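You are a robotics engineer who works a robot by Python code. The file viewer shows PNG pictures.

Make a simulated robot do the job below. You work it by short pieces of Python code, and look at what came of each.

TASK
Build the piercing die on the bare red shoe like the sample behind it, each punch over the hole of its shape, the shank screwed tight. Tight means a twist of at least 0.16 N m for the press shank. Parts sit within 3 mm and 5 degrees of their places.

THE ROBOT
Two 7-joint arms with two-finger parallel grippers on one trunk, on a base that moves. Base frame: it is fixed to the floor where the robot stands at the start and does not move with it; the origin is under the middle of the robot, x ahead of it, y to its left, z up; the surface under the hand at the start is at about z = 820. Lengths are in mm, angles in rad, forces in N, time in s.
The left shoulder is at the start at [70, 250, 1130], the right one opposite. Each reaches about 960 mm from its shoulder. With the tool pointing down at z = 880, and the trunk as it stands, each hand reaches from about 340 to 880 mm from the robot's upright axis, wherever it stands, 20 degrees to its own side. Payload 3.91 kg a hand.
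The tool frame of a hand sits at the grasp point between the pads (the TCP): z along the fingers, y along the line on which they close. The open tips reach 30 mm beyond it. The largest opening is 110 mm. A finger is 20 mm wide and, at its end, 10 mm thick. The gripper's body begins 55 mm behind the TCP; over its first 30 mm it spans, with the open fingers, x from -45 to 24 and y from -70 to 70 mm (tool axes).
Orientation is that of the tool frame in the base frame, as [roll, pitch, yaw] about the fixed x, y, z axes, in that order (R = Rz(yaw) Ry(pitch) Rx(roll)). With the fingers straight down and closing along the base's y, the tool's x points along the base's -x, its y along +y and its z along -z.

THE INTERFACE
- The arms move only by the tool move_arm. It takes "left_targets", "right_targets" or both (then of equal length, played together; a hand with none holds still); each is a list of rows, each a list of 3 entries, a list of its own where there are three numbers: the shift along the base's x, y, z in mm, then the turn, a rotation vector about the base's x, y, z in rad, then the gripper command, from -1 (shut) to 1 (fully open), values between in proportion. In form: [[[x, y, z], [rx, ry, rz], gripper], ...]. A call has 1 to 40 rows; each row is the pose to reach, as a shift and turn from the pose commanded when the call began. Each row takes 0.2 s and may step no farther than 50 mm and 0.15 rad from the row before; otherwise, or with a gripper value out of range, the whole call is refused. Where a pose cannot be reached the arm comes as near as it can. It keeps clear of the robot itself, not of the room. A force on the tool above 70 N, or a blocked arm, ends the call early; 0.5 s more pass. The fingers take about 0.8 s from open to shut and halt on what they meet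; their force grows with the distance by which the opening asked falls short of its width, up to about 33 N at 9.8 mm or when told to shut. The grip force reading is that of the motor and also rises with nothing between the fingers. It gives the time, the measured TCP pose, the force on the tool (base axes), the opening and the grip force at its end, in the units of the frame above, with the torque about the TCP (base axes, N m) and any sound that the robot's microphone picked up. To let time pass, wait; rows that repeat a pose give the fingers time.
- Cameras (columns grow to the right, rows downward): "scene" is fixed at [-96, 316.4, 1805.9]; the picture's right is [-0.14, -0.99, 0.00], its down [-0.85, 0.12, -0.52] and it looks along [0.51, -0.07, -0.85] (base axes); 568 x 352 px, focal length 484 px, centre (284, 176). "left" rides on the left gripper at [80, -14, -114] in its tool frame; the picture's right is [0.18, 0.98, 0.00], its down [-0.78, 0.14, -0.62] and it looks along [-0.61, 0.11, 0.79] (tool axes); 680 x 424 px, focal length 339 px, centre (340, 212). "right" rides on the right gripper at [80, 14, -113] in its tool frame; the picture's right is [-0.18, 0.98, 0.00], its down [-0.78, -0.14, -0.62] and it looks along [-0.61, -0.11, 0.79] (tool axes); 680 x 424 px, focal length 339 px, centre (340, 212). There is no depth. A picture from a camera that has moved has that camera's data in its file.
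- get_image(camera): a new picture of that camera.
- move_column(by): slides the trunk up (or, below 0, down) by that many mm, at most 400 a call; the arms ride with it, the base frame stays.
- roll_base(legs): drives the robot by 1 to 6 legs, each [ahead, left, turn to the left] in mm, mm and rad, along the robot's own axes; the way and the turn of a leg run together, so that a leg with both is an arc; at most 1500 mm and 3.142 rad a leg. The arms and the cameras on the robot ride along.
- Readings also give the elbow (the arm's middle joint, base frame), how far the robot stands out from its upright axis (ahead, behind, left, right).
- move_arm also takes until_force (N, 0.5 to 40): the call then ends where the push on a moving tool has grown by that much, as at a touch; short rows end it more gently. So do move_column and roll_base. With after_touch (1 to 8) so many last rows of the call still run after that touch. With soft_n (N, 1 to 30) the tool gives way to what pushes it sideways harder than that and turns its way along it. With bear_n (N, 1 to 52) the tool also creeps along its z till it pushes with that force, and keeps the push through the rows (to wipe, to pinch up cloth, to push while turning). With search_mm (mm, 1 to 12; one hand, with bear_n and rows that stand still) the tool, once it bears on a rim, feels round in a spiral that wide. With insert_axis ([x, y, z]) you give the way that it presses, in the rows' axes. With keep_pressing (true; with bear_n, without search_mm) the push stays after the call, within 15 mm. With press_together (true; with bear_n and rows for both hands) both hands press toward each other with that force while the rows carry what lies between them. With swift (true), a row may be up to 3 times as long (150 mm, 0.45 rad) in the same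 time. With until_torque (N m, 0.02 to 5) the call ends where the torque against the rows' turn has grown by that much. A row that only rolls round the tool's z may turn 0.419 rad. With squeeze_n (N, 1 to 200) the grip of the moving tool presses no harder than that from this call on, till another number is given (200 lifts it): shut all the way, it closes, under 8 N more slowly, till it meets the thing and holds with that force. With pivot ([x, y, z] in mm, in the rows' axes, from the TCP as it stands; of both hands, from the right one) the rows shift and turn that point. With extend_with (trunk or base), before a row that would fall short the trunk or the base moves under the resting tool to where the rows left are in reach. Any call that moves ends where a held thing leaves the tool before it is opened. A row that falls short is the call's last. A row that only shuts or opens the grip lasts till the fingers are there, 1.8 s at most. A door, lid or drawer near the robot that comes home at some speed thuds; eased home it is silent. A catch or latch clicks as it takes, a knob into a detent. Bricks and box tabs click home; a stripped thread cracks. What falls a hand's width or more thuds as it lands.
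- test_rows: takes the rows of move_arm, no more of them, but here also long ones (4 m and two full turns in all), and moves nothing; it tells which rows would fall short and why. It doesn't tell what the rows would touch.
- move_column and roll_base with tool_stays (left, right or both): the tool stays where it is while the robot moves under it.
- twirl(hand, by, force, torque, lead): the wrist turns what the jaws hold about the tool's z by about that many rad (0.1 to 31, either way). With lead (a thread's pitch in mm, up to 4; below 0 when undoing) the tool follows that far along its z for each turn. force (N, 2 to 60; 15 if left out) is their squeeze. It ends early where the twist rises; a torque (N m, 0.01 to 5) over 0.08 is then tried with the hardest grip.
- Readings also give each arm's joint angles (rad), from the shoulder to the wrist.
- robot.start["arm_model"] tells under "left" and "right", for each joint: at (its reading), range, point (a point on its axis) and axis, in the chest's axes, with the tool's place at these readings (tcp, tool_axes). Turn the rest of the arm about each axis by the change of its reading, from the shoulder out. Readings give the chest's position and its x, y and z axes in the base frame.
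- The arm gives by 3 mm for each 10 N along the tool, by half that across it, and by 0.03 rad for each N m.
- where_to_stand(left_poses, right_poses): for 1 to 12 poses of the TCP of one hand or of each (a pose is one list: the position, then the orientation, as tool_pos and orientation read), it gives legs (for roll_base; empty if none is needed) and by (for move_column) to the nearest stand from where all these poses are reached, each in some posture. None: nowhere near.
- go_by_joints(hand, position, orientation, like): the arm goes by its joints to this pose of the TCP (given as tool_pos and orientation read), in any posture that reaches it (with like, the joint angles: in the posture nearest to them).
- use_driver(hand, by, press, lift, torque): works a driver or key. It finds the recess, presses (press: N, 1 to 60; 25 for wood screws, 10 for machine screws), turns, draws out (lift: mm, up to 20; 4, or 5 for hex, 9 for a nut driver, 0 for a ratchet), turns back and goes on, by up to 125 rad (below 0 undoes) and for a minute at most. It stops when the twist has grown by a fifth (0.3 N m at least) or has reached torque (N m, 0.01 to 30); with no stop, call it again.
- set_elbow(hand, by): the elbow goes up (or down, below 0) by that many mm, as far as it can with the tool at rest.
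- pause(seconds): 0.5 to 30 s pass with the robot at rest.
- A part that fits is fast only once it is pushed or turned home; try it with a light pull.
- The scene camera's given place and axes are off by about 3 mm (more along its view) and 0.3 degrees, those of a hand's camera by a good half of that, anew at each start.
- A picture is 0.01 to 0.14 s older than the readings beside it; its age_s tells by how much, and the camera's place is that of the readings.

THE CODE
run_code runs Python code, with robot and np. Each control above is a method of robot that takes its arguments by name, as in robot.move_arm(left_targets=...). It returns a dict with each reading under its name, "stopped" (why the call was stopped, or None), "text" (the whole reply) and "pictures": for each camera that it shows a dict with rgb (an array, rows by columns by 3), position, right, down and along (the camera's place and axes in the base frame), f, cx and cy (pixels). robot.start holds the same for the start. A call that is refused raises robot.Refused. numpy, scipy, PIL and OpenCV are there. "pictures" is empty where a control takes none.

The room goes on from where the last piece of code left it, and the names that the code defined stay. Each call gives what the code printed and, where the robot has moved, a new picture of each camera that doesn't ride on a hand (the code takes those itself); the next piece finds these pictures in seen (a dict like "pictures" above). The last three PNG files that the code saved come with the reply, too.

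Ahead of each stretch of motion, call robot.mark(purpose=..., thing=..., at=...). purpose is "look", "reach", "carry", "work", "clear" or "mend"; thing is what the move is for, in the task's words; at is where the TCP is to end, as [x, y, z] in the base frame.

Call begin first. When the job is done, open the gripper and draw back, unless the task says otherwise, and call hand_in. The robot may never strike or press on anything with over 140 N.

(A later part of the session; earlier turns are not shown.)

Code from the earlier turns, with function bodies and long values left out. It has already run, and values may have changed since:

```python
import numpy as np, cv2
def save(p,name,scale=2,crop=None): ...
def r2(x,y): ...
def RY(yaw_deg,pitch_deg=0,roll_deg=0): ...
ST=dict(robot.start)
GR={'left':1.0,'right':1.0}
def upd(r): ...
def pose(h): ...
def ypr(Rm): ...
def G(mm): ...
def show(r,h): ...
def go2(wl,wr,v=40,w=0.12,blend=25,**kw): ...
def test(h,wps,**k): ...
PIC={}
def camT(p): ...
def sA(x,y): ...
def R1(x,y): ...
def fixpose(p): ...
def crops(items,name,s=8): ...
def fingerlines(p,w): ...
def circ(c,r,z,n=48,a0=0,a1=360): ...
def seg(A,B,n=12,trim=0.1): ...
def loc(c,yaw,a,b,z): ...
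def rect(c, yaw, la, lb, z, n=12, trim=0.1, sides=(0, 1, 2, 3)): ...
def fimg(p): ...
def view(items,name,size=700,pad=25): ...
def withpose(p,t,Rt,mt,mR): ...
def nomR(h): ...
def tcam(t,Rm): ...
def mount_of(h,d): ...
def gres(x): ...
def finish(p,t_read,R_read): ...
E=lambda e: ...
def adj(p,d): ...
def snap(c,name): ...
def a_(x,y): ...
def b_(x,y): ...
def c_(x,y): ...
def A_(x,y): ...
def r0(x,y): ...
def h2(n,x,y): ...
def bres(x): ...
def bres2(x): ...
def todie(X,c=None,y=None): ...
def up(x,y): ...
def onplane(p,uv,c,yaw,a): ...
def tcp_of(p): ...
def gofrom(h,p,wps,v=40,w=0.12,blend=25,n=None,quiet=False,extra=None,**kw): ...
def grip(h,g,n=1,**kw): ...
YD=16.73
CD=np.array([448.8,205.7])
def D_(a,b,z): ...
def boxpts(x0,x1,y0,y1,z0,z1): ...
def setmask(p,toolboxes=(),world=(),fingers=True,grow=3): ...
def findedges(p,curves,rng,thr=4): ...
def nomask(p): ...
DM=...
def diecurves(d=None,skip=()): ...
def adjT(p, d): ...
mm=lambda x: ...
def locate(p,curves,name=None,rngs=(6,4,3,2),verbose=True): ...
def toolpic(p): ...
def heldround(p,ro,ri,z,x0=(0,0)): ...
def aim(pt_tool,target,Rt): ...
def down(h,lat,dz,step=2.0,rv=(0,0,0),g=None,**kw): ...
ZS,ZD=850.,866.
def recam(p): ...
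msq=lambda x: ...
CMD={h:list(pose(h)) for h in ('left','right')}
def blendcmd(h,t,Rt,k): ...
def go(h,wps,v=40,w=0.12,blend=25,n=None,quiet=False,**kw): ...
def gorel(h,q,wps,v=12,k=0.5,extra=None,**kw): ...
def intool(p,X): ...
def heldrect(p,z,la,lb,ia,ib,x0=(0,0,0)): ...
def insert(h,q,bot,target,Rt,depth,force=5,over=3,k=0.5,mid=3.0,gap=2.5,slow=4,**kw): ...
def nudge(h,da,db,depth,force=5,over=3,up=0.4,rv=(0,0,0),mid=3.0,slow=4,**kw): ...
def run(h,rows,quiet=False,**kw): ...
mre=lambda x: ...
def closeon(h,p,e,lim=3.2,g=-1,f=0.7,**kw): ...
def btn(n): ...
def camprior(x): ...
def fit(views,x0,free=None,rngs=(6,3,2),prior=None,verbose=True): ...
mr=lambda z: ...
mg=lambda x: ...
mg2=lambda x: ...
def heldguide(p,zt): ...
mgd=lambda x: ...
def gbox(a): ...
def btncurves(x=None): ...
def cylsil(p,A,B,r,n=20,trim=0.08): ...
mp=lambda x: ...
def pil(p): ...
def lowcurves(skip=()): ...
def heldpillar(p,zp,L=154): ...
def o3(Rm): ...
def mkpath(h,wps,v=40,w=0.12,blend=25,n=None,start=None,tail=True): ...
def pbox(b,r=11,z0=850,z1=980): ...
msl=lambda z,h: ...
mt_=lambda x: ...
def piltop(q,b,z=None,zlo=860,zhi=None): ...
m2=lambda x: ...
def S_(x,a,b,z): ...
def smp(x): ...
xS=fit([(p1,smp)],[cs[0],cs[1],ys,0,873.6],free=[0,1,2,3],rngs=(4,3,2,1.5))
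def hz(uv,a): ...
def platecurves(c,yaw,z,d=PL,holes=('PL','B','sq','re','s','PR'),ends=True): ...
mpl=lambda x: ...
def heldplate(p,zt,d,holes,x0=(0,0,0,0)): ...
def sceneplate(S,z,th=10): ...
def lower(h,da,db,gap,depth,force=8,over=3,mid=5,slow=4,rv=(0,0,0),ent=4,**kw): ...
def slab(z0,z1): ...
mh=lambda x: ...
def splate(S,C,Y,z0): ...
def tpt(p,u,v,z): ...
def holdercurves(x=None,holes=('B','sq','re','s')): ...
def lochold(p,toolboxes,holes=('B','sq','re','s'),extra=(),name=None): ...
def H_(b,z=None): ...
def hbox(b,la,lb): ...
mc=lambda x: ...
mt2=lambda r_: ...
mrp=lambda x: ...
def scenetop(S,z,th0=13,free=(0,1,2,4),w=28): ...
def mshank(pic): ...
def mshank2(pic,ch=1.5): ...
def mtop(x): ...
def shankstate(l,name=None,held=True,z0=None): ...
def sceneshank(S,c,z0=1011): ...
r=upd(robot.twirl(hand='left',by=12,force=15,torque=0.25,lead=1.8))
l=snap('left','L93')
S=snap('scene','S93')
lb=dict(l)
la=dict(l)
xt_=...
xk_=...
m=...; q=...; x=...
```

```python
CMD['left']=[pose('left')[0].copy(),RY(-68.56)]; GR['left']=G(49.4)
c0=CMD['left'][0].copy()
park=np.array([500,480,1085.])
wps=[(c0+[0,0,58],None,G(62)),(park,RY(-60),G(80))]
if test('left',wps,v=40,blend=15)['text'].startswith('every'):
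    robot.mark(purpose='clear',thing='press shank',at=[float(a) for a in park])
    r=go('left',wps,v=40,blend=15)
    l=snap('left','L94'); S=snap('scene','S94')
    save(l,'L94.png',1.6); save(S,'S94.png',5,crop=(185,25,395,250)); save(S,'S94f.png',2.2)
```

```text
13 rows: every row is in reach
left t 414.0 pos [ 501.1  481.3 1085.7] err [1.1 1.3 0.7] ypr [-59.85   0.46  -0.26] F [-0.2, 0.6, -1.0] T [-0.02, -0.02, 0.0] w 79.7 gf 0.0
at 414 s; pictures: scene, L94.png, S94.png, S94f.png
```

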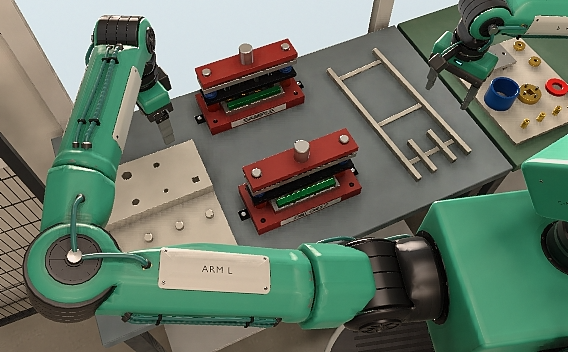

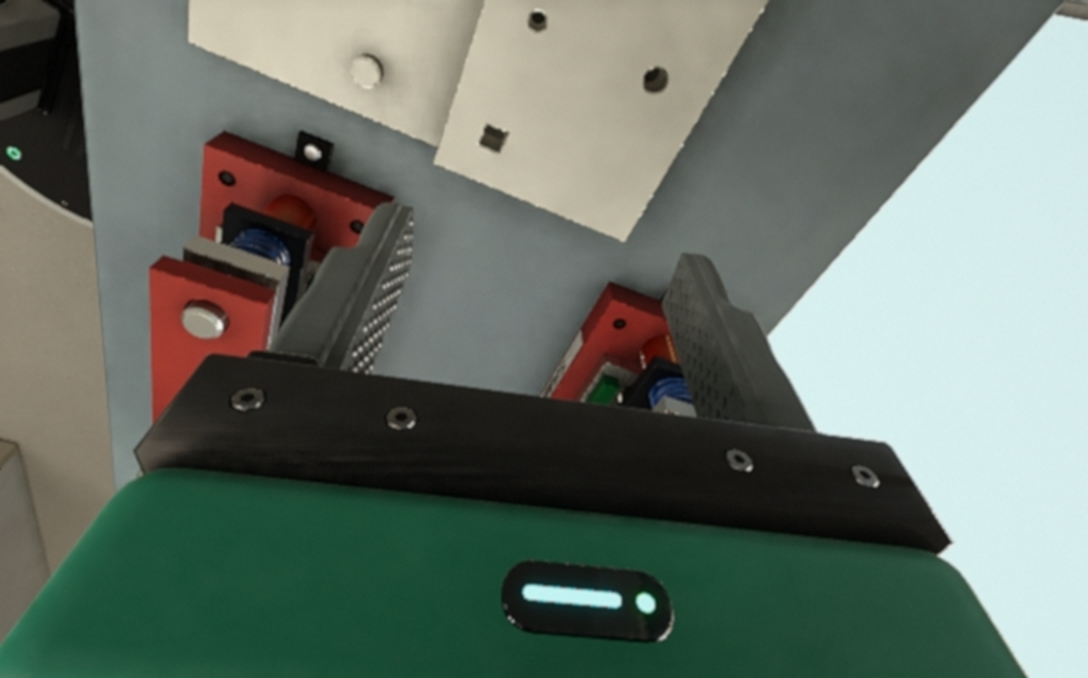

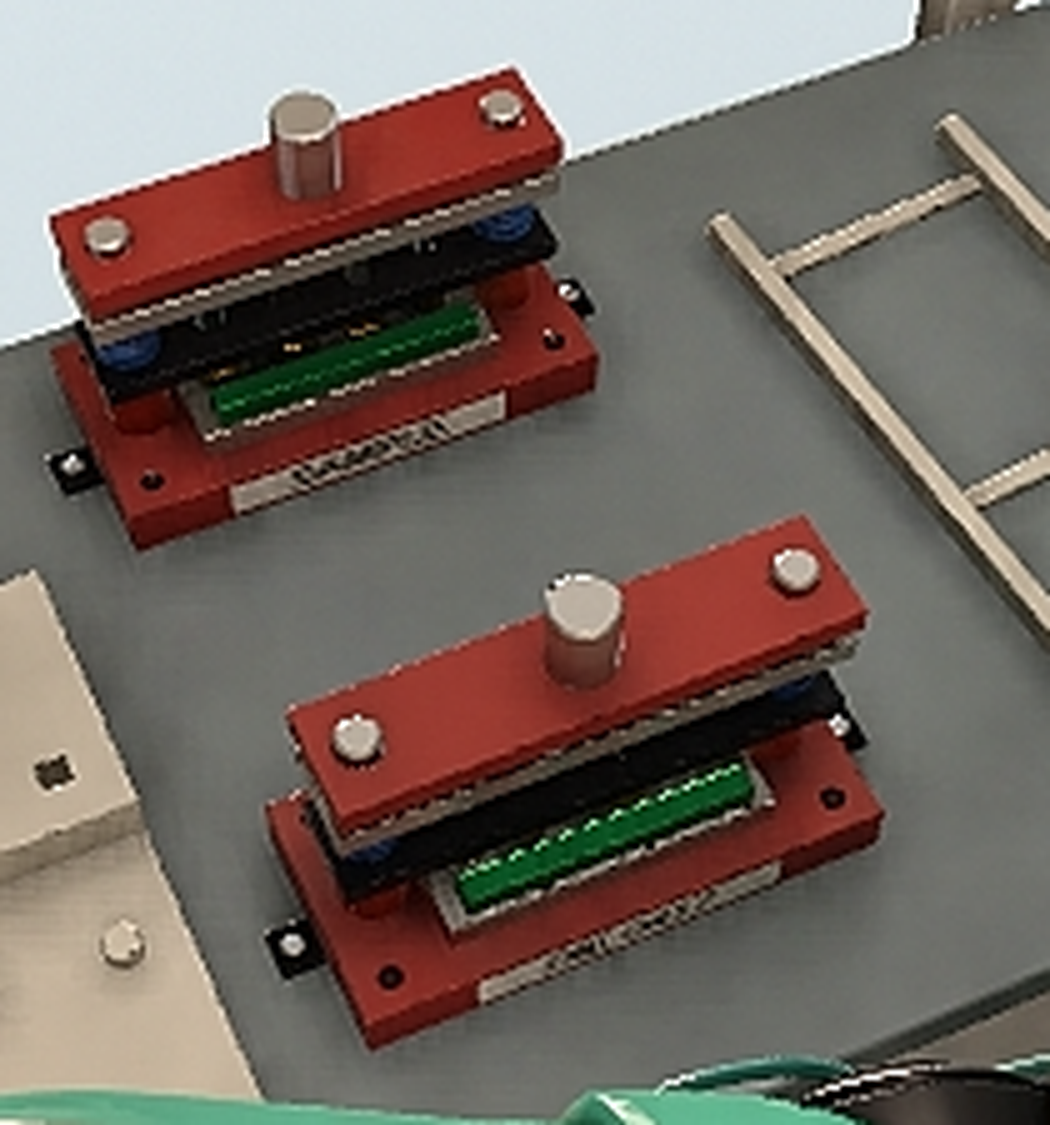

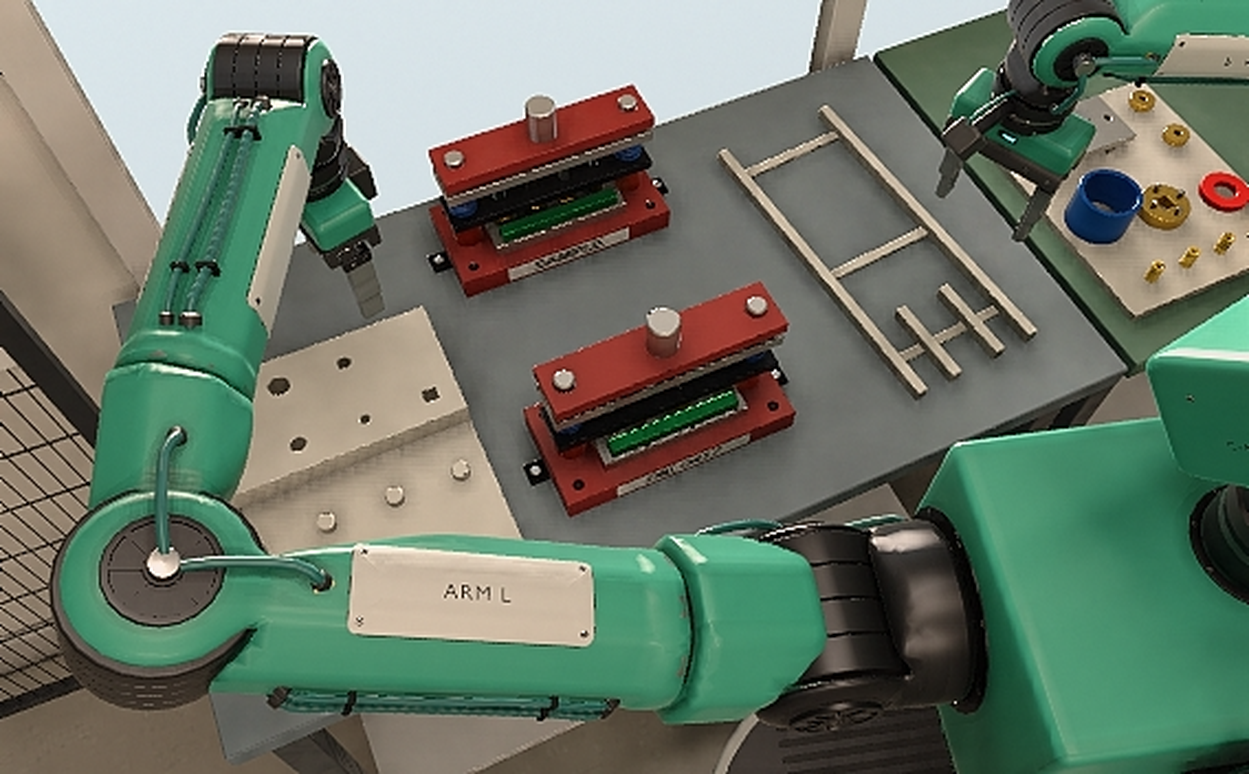

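```python
Ss=[snap('scene','S95') for i in range(6)]
Sa=dict(Ss[0]); Sa['rgb']=np.mean([s['rgb'].astype(float) for s in Ss],0).round().astype(np.uint8)
for k in [k for k in Sa if k not in Ss[0] or k.startswith('_') or k in('gray','g','grad','lab')]: print('cached',k)
print(xS)
items=[]
for nm,c,y in (('die',np.array(CD),YD),('sample',np.array(xS[:2]),xS[2])):
    # shoe first
    ms=lambda x:rect(x[:2],x[2],DM['sa'],DM['sb'],ZS-0.6,20,0.04,sides=(2,))+[circ(loc(x[:2],x[2],-44,b*110,0),5.6,ZS,16) for b in (-1,1)]+[seg(loc(x[:2],x[2],-DM['sa']/2,b*DM['sb']/2,ZS-0.6),loc(x[:2],x[2],0,b*DM['sb']/2,ZS-0.6),12) for b in (-1,1)]
    x0=fit([(Sa,ms)],[c[0],c[1],y],rngs=(2,1.5,1),verbose=False)
    mp=lambda x:[seg(loc(x0[:2],x0[2],28,b0,x[0]),loc(x0[:2],x0[2],28,b1,x[0]),14,0.02) for b0,b1 in ((30,118),(-118,-40))]+[seg(loc(x0[:2],x0[2],-28,-118,x[0]),loc(x0[:2],x0[2],-28,118,x[0]),30,0.02)]
    zp=fit([(Sa,mp)],[970.5],rngs=(2,1.5,1),verbose=False)
    mk=lambda x:[circ(x0[:2],15,x[0],36)]
    zk=fit([(Sa,mk)],[1010.5],rngs=(2,1.5,1),verbose=False)
    mq=lambda x:[circ(loc(x0[:2],x0[2],0,b,0),9.3,x[0],24) for b in (100,-100)]
    zq=fit([(Sa,mq)],[979.5],rngs=(2,1.5,1),verbose=False)
    print(nm,'shoe',x0,'plate top %.1f shank top %.1f pillar tops %.1f'%(zp[0],zk[0],zq[0]))
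    items.append((Sa,ms(x0)+mp(zp)+mk(zk)+mq(zq)))
view(items,'v.png',size=900,pad=6)
```

```text
cached _f
[735.42 291.28  17.21  -0.45 873.6 ]
die shoe [448.17 205.48  16.67] plate top 972.4 shank top 1011.2 pillar tops 979.0
sample shoe [734.09 291.5   16.66] plate top 972.2 shank top 1011.1 pillar tops 978.9
at 414 s; pictures: v.png
```

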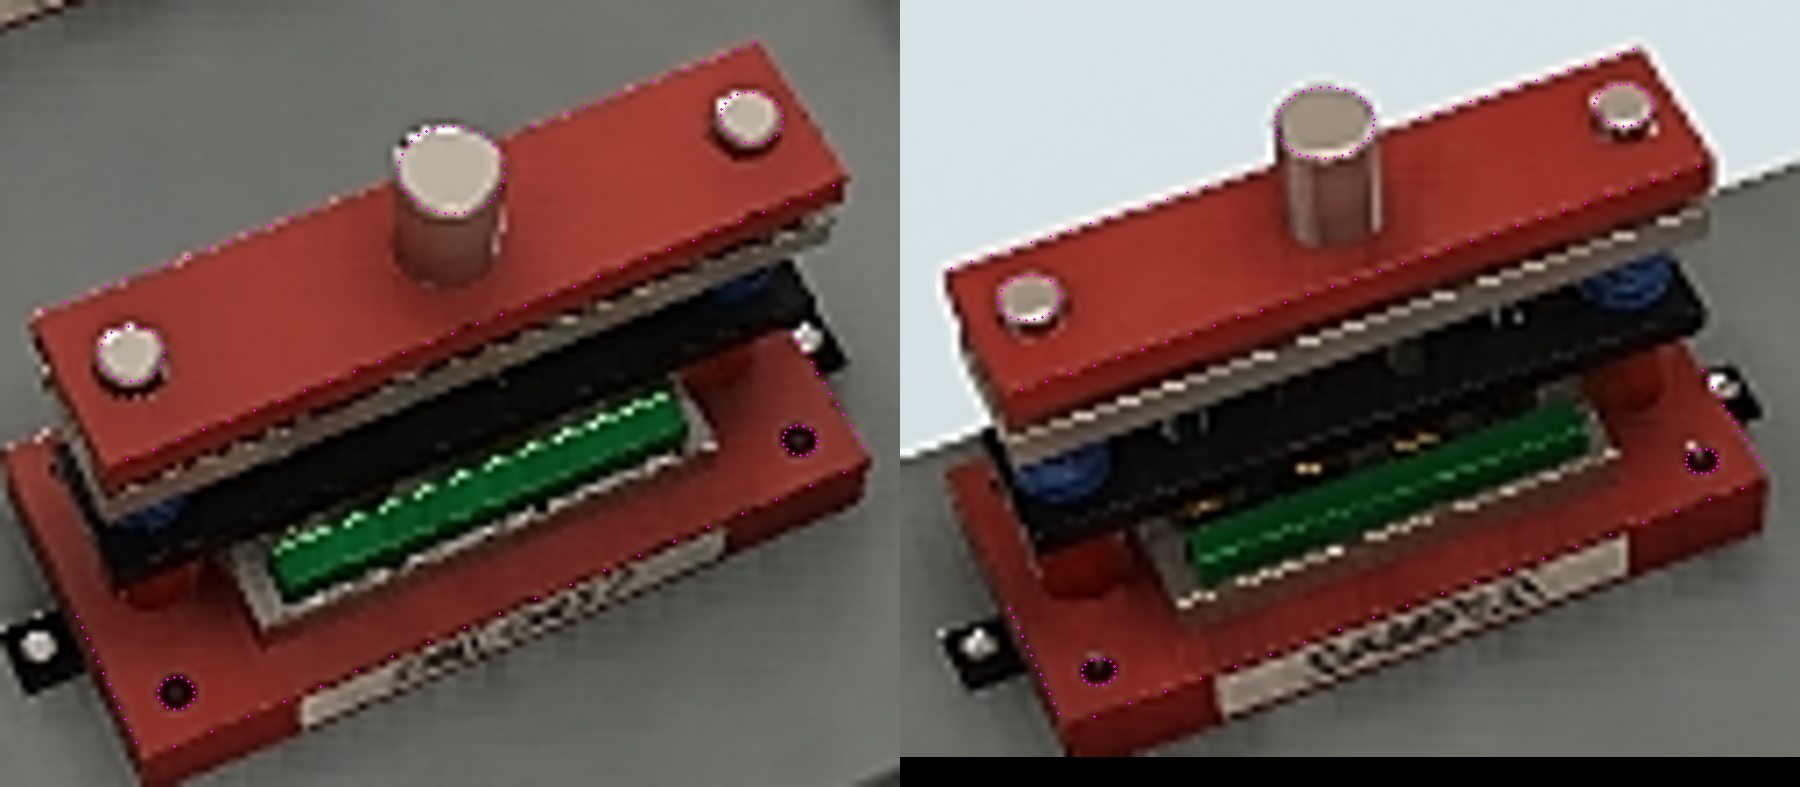

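Request:
hand_in()

```text
Handed in.
```

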